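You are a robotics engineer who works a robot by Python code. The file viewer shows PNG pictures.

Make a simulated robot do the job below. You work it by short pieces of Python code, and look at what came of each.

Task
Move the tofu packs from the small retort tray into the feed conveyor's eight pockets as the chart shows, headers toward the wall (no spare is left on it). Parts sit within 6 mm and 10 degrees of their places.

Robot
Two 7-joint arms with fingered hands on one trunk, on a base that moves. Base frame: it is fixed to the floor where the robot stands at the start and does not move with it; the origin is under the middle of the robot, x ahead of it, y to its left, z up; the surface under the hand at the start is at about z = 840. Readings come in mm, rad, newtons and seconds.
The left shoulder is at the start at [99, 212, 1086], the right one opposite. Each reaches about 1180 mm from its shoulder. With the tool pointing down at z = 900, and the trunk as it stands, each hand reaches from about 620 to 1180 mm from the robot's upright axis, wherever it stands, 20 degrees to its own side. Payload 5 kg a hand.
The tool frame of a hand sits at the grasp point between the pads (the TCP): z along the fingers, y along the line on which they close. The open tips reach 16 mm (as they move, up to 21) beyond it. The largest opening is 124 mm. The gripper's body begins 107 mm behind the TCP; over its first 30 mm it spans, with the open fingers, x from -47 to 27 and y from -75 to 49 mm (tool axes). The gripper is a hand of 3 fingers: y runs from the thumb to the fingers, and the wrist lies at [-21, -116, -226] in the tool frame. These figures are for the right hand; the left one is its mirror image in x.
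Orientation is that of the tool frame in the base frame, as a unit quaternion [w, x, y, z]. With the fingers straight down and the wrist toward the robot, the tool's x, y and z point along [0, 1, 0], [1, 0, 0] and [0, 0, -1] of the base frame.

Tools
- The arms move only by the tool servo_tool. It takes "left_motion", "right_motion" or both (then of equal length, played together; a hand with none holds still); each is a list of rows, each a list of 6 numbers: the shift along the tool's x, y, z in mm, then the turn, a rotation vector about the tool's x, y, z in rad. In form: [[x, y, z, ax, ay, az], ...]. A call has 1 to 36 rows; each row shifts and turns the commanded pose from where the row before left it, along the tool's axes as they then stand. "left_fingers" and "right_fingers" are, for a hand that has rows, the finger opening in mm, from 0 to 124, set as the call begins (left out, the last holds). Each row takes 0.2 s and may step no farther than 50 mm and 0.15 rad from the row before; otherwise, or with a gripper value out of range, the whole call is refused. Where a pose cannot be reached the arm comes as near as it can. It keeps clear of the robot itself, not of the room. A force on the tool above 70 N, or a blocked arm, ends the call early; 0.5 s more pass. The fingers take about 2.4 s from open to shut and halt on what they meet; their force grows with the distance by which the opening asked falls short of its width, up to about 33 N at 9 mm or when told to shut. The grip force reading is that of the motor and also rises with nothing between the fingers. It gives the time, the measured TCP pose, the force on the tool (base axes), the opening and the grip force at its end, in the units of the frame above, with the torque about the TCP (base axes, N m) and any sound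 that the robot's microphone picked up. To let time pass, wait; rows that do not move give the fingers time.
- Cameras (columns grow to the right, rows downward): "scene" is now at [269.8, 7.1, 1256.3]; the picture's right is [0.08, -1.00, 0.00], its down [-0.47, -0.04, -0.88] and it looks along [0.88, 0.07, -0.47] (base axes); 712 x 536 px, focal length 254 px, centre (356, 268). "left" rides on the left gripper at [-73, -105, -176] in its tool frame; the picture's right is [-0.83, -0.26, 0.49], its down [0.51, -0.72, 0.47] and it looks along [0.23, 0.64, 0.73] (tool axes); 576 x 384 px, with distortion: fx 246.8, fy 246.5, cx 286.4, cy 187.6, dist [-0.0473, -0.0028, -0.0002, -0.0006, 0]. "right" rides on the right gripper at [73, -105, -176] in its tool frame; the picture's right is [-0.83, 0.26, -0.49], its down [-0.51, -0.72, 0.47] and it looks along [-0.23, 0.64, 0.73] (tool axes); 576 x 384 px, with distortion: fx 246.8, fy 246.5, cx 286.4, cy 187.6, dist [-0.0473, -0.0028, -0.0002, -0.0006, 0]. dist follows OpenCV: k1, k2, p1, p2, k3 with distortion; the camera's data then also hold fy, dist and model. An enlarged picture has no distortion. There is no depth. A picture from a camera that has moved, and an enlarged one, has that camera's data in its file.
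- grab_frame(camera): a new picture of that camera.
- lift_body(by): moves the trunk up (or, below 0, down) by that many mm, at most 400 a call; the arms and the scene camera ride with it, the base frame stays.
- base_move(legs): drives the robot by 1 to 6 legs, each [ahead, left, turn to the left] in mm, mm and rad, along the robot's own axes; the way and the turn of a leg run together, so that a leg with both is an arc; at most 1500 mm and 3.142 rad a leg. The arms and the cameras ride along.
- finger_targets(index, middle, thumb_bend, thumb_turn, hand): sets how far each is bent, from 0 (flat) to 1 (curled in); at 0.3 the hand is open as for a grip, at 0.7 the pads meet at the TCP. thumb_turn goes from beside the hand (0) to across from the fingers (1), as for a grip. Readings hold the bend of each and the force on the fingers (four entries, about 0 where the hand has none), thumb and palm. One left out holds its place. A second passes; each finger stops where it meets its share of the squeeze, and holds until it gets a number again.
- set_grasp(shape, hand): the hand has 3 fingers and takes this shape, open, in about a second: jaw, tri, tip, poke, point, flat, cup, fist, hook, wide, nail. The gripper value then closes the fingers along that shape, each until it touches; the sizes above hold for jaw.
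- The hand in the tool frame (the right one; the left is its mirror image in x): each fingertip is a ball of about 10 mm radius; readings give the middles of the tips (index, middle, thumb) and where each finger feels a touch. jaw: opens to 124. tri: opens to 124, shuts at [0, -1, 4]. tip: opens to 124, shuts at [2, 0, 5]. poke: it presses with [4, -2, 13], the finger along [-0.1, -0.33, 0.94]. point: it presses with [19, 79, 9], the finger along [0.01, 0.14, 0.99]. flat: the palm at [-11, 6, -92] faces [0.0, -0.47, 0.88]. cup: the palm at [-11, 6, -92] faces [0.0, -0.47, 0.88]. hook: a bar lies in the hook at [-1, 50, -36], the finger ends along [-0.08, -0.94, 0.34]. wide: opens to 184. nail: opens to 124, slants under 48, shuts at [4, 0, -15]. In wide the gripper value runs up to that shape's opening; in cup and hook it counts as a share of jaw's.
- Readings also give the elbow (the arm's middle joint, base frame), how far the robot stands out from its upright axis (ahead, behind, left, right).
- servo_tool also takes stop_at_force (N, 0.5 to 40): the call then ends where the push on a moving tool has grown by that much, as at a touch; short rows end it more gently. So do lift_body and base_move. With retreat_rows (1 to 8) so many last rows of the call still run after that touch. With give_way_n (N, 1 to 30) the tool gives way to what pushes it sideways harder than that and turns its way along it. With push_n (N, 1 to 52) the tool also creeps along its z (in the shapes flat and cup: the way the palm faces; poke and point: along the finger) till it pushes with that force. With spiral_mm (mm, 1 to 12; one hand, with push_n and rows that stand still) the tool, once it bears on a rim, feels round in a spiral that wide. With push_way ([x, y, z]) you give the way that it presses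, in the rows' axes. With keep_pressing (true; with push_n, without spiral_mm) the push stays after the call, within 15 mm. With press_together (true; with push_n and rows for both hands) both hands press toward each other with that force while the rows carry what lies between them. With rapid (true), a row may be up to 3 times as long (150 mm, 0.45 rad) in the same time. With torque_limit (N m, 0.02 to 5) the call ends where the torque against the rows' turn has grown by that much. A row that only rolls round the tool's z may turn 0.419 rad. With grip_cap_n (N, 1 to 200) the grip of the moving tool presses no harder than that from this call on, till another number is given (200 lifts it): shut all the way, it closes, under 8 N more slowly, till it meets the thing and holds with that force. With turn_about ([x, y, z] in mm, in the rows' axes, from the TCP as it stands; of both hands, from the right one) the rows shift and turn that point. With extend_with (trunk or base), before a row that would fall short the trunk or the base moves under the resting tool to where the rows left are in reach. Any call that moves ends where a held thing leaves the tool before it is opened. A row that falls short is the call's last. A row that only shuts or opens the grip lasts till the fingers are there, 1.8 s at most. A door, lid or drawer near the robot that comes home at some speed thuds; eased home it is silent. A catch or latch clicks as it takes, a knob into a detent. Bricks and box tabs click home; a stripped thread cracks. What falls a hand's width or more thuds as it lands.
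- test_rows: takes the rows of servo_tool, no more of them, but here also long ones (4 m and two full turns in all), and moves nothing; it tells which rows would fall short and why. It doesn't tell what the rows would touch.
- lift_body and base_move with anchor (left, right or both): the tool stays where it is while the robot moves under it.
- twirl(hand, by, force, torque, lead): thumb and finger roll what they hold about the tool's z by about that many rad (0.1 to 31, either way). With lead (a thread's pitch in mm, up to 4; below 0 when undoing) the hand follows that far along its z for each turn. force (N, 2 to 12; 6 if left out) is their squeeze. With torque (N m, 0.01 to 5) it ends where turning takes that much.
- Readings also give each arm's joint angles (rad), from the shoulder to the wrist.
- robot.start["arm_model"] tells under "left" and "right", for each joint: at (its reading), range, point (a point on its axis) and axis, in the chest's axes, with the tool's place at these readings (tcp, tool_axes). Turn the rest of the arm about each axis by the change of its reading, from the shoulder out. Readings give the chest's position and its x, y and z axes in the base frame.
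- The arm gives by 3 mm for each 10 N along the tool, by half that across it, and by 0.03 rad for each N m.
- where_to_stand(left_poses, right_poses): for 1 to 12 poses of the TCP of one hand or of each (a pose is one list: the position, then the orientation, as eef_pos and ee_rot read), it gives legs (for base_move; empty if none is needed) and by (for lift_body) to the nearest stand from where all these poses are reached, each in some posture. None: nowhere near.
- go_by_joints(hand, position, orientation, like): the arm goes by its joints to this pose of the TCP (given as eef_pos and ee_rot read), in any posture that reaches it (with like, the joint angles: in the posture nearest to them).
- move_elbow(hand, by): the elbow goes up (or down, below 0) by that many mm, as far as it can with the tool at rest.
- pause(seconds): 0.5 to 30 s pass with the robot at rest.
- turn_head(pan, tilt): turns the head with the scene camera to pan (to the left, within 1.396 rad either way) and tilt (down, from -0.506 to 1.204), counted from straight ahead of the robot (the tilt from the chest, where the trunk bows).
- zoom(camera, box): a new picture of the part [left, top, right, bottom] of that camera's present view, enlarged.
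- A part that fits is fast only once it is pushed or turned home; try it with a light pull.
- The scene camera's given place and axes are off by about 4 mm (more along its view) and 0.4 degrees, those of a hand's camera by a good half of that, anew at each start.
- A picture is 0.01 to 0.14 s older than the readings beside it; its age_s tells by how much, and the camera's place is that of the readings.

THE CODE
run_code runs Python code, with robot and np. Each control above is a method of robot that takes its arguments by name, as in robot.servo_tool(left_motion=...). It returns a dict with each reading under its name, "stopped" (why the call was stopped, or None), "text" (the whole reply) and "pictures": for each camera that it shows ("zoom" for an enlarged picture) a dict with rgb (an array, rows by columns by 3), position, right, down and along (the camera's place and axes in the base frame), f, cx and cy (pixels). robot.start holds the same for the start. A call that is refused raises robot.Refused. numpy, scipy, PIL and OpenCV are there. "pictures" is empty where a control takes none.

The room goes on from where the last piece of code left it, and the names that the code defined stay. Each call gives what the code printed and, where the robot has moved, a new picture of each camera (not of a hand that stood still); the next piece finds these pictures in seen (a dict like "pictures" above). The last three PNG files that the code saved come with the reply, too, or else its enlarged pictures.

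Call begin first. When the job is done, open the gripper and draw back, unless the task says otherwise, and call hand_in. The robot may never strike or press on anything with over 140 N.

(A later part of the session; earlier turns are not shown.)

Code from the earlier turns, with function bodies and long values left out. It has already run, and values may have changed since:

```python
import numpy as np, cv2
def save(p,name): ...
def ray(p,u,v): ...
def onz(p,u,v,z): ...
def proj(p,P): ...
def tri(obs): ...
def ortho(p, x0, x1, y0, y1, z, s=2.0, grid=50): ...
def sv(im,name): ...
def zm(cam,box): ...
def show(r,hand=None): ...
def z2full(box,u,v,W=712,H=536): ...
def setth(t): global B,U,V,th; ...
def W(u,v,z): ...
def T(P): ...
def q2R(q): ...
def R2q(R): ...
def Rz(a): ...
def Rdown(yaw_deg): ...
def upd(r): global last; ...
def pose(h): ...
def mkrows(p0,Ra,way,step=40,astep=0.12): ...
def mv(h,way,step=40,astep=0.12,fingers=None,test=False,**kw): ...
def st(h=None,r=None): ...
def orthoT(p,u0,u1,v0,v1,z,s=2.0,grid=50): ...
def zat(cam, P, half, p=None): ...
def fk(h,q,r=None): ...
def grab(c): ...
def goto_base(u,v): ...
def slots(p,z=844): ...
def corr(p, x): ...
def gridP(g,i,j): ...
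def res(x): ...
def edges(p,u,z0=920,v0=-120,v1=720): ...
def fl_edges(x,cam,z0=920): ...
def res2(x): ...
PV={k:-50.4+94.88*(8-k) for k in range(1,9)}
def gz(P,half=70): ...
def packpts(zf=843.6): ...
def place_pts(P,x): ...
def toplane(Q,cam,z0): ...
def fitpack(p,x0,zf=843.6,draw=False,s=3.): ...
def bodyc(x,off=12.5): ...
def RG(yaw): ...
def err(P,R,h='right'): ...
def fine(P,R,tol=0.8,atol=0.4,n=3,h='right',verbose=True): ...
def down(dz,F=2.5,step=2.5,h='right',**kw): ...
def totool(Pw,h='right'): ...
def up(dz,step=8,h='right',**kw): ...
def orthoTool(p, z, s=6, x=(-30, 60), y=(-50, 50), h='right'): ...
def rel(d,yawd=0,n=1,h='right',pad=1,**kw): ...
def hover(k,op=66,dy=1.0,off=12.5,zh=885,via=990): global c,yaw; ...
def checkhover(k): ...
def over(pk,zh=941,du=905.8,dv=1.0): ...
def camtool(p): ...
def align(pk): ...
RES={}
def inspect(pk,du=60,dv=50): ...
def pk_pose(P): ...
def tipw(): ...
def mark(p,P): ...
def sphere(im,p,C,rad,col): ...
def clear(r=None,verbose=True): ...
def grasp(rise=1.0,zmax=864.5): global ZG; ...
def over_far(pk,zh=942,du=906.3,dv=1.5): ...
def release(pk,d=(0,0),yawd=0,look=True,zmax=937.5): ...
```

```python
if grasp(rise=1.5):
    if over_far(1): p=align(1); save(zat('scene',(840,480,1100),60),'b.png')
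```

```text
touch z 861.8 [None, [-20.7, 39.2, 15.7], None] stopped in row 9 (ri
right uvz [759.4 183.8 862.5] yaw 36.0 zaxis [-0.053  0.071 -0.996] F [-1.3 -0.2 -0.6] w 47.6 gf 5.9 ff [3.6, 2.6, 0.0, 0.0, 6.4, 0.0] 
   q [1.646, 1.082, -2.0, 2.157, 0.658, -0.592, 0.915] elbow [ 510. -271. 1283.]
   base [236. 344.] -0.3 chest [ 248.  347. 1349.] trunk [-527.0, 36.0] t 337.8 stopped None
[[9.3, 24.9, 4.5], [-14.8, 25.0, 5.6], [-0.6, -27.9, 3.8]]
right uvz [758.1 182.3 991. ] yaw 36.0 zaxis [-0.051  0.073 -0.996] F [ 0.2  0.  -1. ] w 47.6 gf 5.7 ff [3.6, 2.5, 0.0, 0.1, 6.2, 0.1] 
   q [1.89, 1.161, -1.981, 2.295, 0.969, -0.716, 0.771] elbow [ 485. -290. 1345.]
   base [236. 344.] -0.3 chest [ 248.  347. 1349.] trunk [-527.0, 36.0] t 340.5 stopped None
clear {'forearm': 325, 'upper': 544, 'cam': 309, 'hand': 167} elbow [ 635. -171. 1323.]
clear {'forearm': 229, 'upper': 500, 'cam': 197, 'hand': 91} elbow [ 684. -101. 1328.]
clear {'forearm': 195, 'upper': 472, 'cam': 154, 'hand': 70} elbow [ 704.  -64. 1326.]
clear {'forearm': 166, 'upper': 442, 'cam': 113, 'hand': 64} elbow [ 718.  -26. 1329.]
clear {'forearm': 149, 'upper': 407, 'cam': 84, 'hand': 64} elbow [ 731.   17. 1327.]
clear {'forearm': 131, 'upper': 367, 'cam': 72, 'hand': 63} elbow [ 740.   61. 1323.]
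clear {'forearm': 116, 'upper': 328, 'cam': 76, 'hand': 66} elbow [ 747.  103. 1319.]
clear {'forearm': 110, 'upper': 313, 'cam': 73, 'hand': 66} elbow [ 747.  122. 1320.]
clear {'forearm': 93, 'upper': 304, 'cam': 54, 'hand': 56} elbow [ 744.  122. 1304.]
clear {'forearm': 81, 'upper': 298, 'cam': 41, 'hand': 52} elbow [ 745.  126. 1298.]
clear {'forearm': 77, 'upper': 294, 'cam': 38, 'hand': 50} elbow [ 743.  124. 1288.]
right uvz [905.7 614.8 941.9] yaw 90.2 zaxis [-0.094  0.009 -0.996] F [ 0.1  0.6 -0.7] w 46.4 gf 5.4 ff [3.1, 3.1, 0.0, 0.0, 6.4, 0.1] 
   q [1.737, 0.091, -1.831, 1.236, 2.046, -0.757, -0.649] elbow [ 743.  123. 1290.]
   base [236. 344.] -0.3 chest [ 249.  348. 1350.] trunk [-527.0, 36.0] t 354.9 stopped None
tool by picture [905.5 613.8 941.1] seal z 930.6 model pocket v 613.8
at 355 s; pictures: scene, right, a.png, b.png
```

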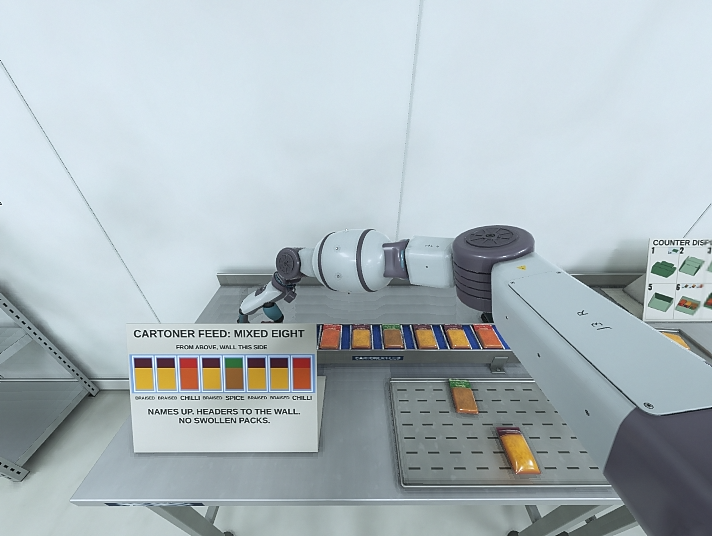

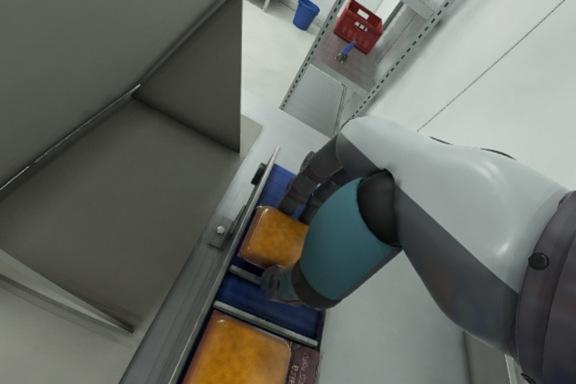

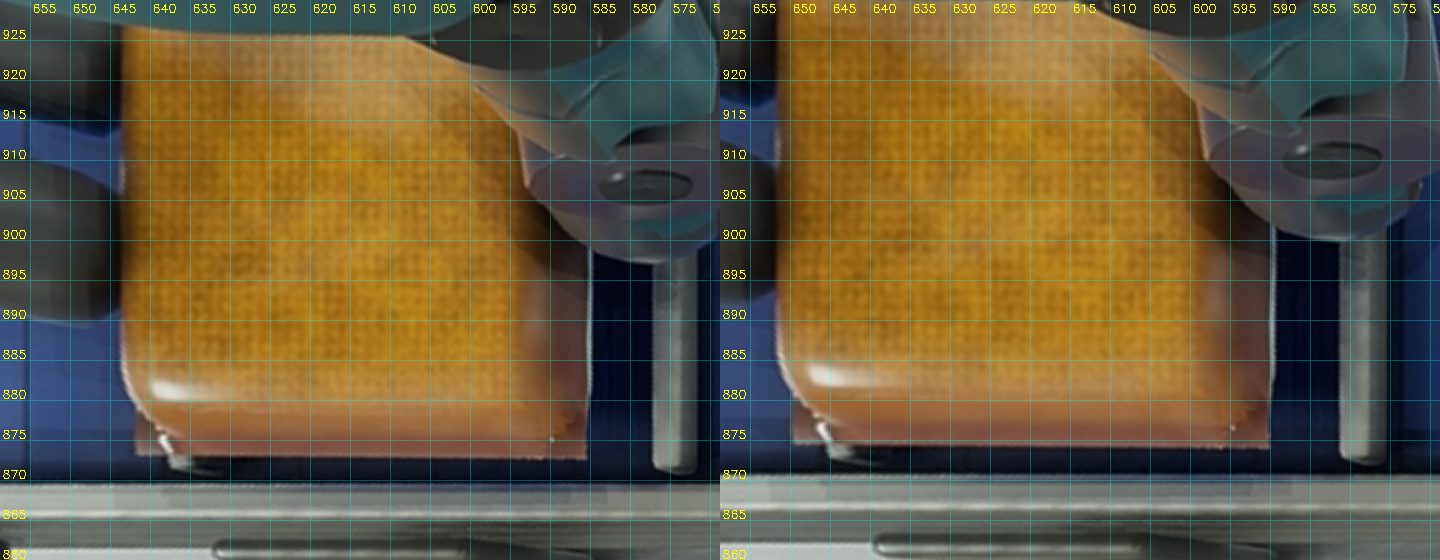

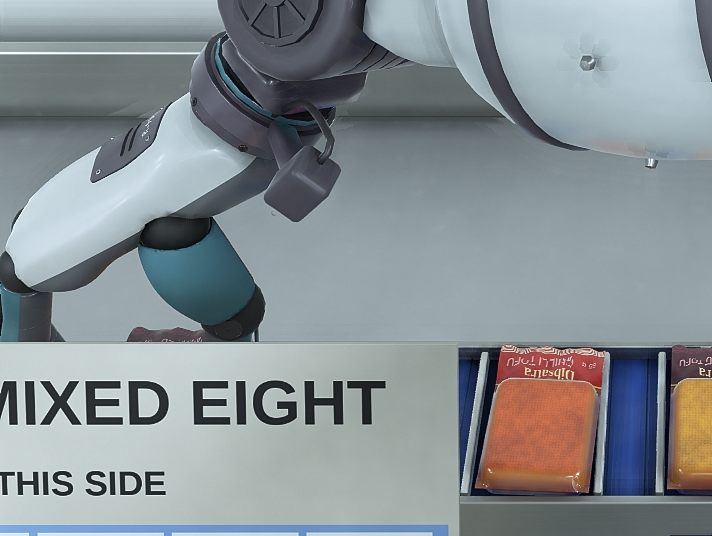

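```python
release(1,(0,0.4),0.7)
```

```text
right uvz [905.5 616.1 935. ] yaw 90.6 zaxis [-0.091  0.01  -0.996] F [-0.9  0.7  0.5] w 47.1 gf 5.8 ff [3.0, 3.5, 0.0, 0.1, 5.8, 0.0] 
   q [1.721, 0.087, -1.826, 1.223, 2.04, -0.763, -0.667] elbow [ 743.  128. 1281.]
   base [236. 344.] -0.3 chest [ 249.  348. 1350.] trunk [-527.0, 37.0] t 358.8 stopped stopped in row 13 (right hand): the force on the tool changed by as much as was asked; the commanded pose now lies on the row's line, as far along as the tool got
[[9.2, 24.5, 5.3], [-17.0, 26.1, 7.5], [0.0, -28.3, 4.0]]
clear {'forearm': 72, 'upper': 289, 'cam': 35, 'hand': 48} elbow [ 743.  127. 1282.]
after [0.0, 0.0, 0.0, 0.1, 0.1, 0.1] None
right uvz [ 970.8  643.4 1030.6] yaw 90.2 zaxis [-0.082 -0.009 -0.997] F [-0.5  0.   0. ] w 64.3 gf 0.0 ff [0.0, 0.0, 0.0, 0.2, 0.0, 0.1] 
   q [1.796, -0.03, -1.742, 0.972, 2.126, -0.948, -0.745] elbow [ 744.  183. 1322.]
   base [236. 344.] -0.3 chest [ 249.  346. 1349.] trunk [-527.0, 37.0] t 364.6 stopped None
fit (array([918.63405871, 612.70418113,  -0.9315852 ,   0.79720729]), np.float64(0.5335484319584373)) model 613.76
clear {'forearm': 146, 'upper': 267, 'cam': 144, 'hand': 134} elbow [ 744.  183. 1322.]
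at 365 s; pictures: scene, right, a.png
```

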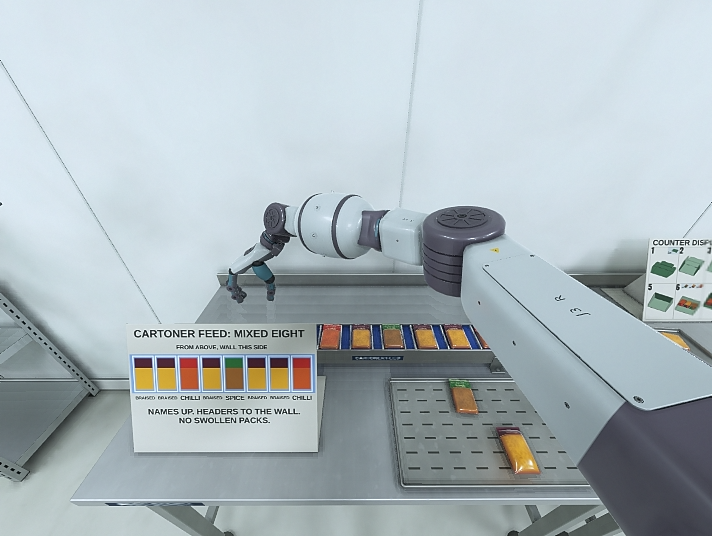

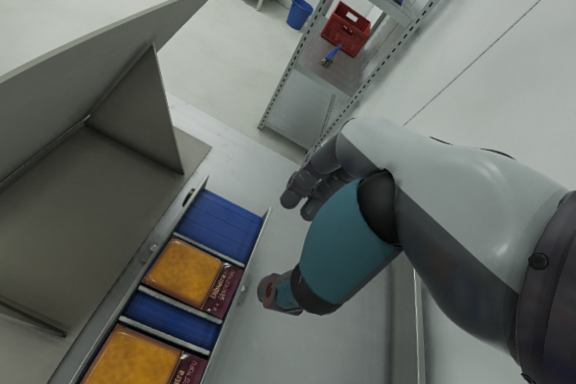

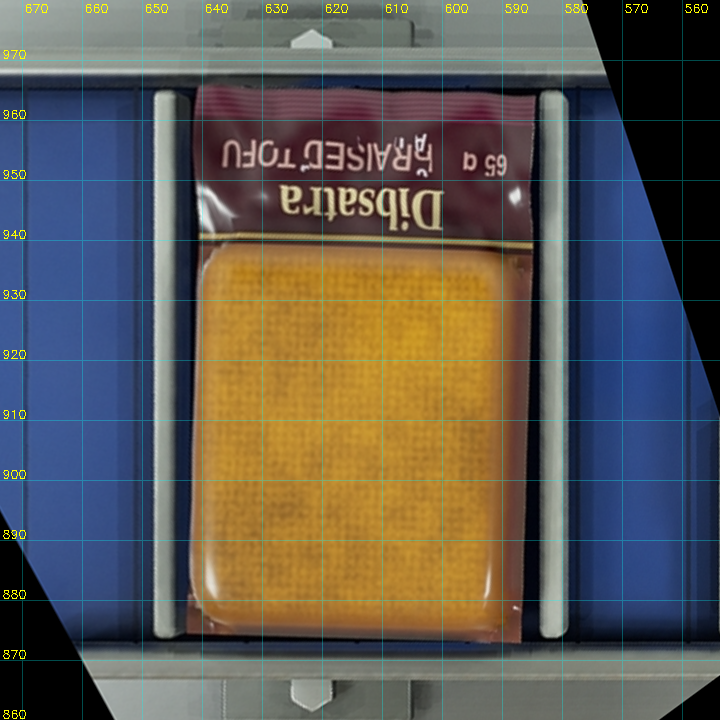

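```python
r=mv('right',[(W(970,480,1040),RG(90))],step=25); clear()
f1=gz((918,424,920),75)
r=mv('right',[(W(940,300,1000),RG(90))],step=25); clear()
f2=gz((918,470,920),45)
TILT=np.eye(3)
r=mv('right',[(W(900,100,1100),RG(90)),(W(760,-80,1150),RG(70))],step=35,fingers=124); clear()
f3=zat('scene',(918,375,920),30); f4=zat('scene',(918,190,920),110)
sv(np.hstack([orthoT(p,860,980,365,485,921,s=4.5,grid=10) for p in (f1,f2,f3)]),'a.png'); save(f3,'b.png'); save(f2,'c.png')
```

```text
clear {'forearm': 214, 'upper': 402, 'cam': 162, 'hand': 133} elbow [ 733.   24. 1331.]
clear {'forearm': 287, 'upper': 509, 'cam': 253, 'hand': 142} elbow [ 675. -119. 1316.]
clear {'forearm': 645, 'upper': 581, 'cam': 636, 'hand': 440} elbow [ 321. -341. 1349.]
at 373 s; pictures: scene, right, a.png, b.png, c.png
```

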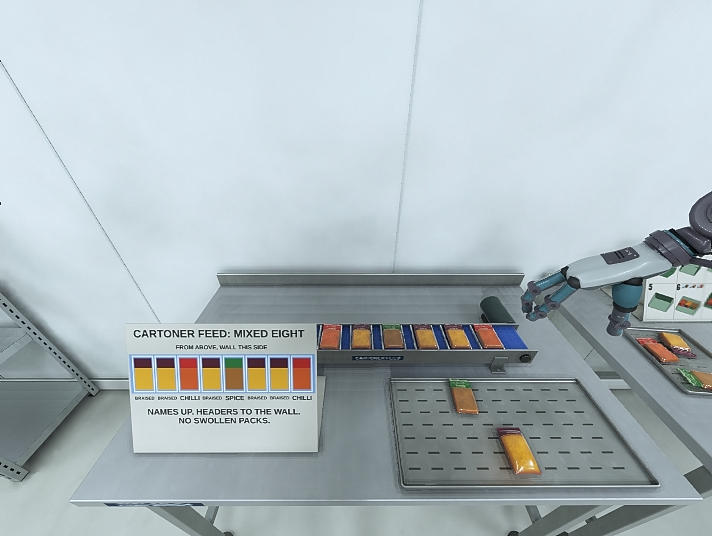

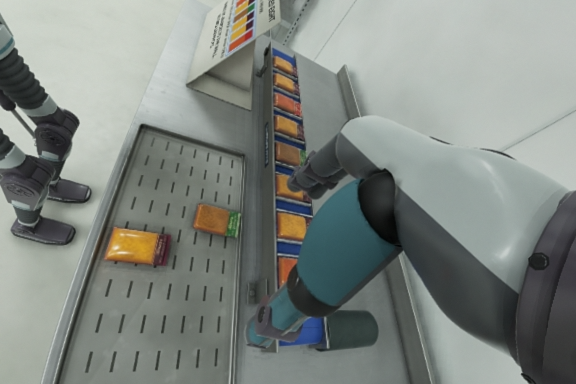

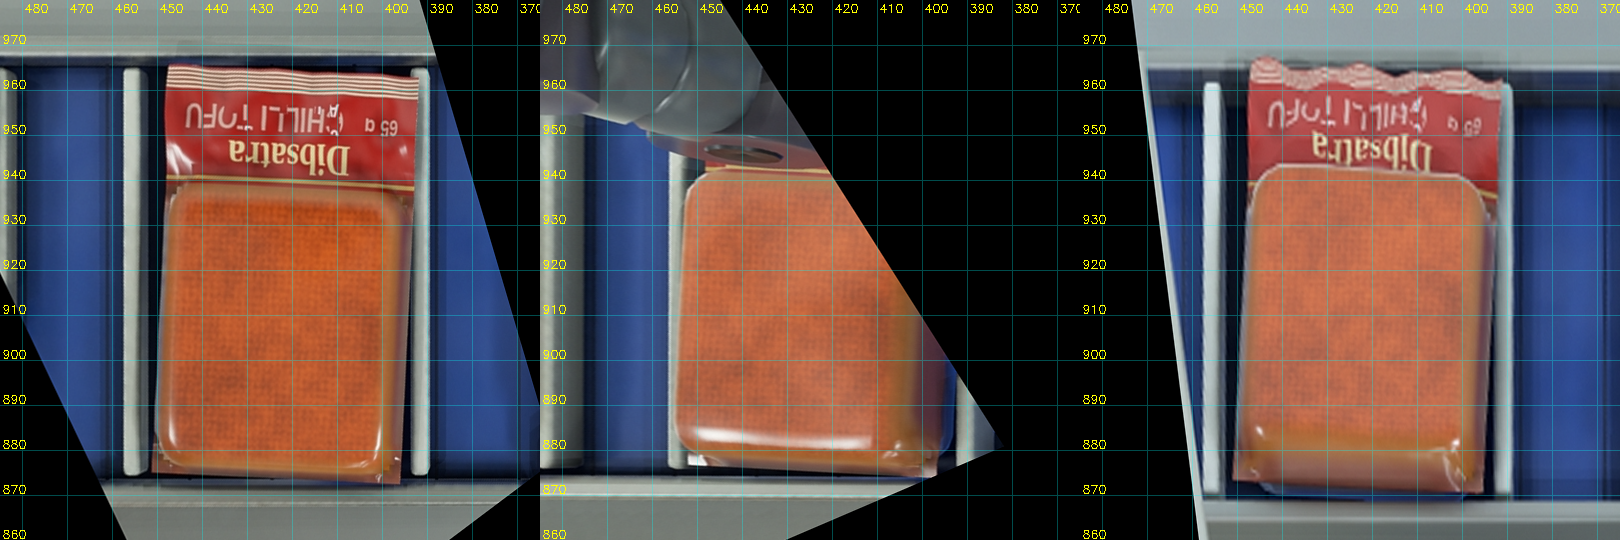

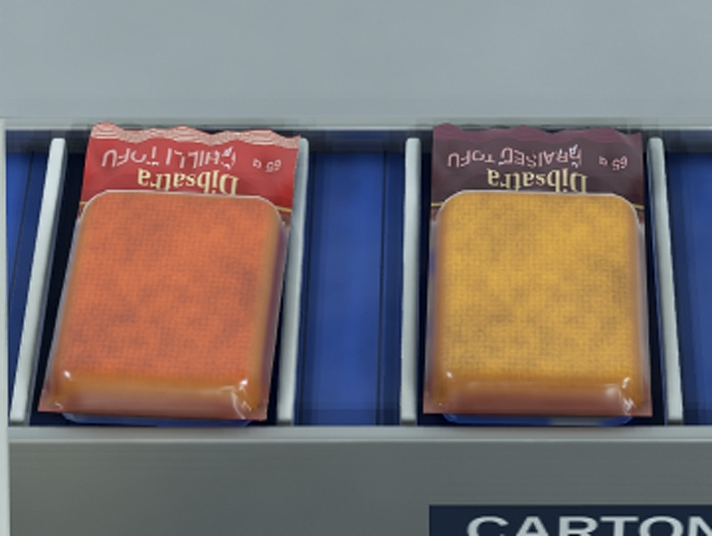

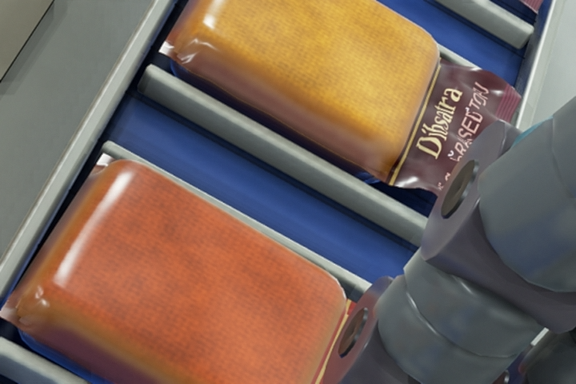

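```python
r=mv('right',[(W(900,0,1200),RG(90))],step=35)
ov=gz((918,280,920),140)
r=mv('right',[(W(720,-50,1250),RG(60))],step=35)
r=goto_base(30,300); st()
fin=zat('scene',(780,250,900),170)
ims=[orthoT(RES[k],865,975,PV[k]-47,PV[k]+48,920,s=2,grid=0) for k in (1,2,3,4,5)]+[orthoT(f4,865,975,PV[6]-47,PV[6]+48,922,s=2,grid=0)]+[orthoT(RES[k],865,975,PV[k]-47,PV[k]+48,920,s=2,grid=0) for k in (7,8)]
sv(np.hstack([i[:220,:189] for i in ims]),'a.png'); save(ov,'b.png'); save(fin,'c.png')
```

```text
left uvz [ 517.2  900.2 1381.3] yaw -0.1 zaxis [-0.    -0.003 -1.   ] F [0.3 1.1 0. ] w 123.8 gf 0.0 ff [0.0, 0.0, 0.0, 0.0, 0.0, 0.1] 
   q [0.976, 1.983, -0.405, 1.908, 1.883, -1.145, 0.169] elbow [ -26.  959. 1499.]
right uvz [ 512.3  -94.1 1246.3] yaw 60.2 zaxis [ 0.009  0.001 -1.   ] F [-0.1 -0.3 -0.2] w 115.9 gf 0.1 ff [0.0, 0.0, 0.1, 0.0, 0.1, 0.0] 
   q [2.108, 1.592, -1.543, 2.103, 2.039, -1.264, -0.529] elbow [  91. -389. 1351.]
   base [ 28. 302.] -0.3 chest [  44.  302. 1347.] trunk [-527.0, 37.0] t 381.3 stopped None
at 381 s; pictures: scene, right, left, a.png, b.png, c.png
```

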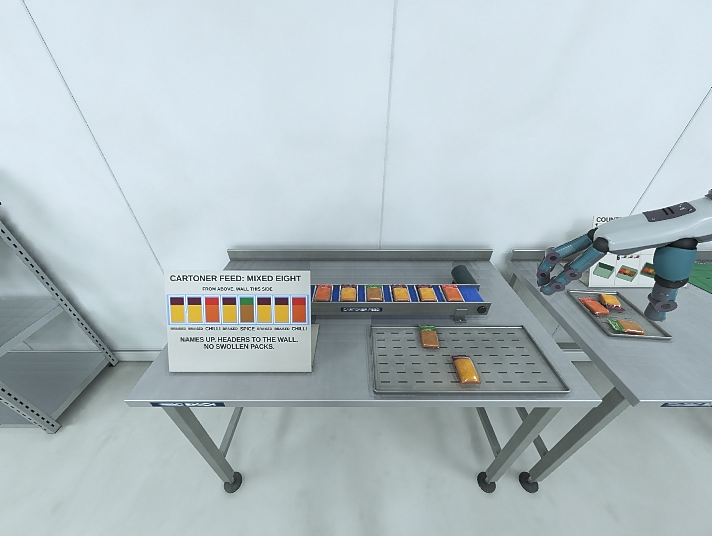

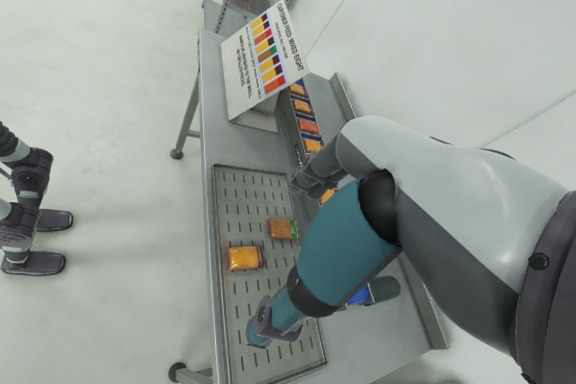

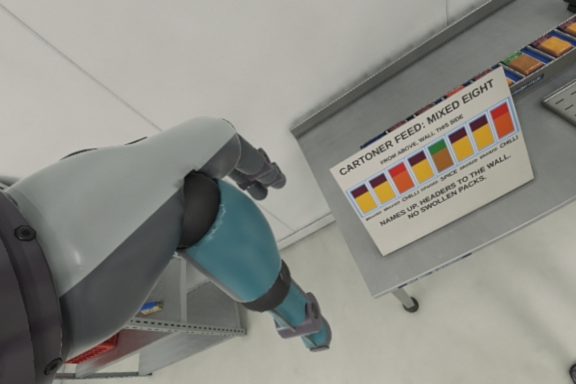

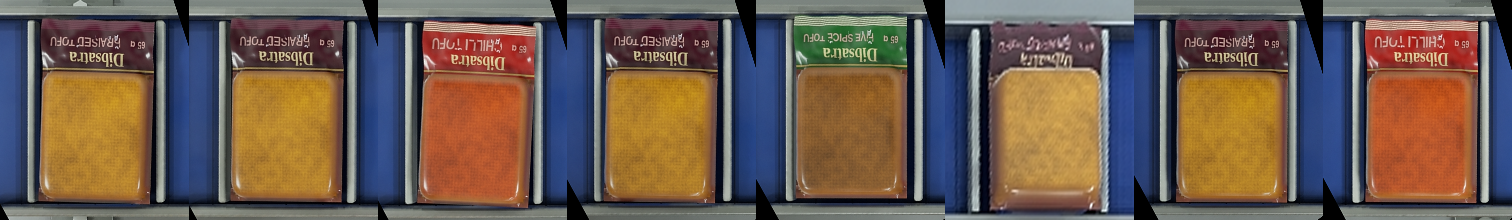

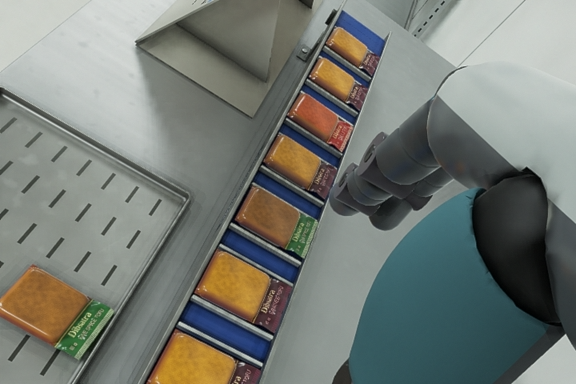

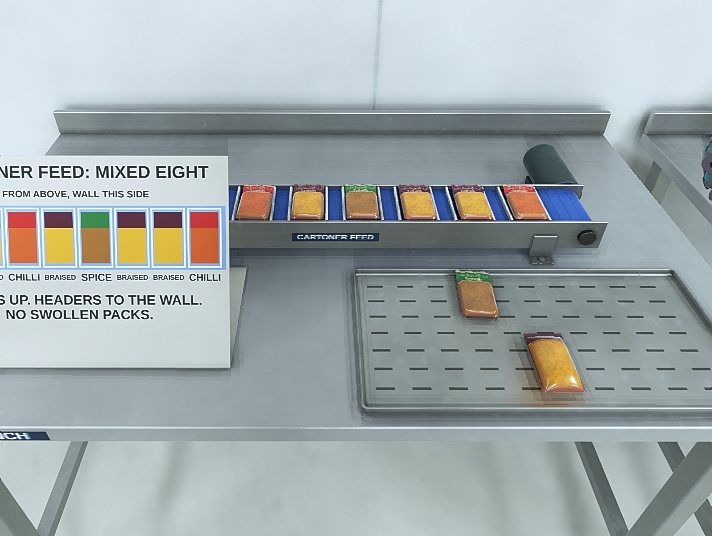

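Request:
hand_in()

```text
Handed in.
```

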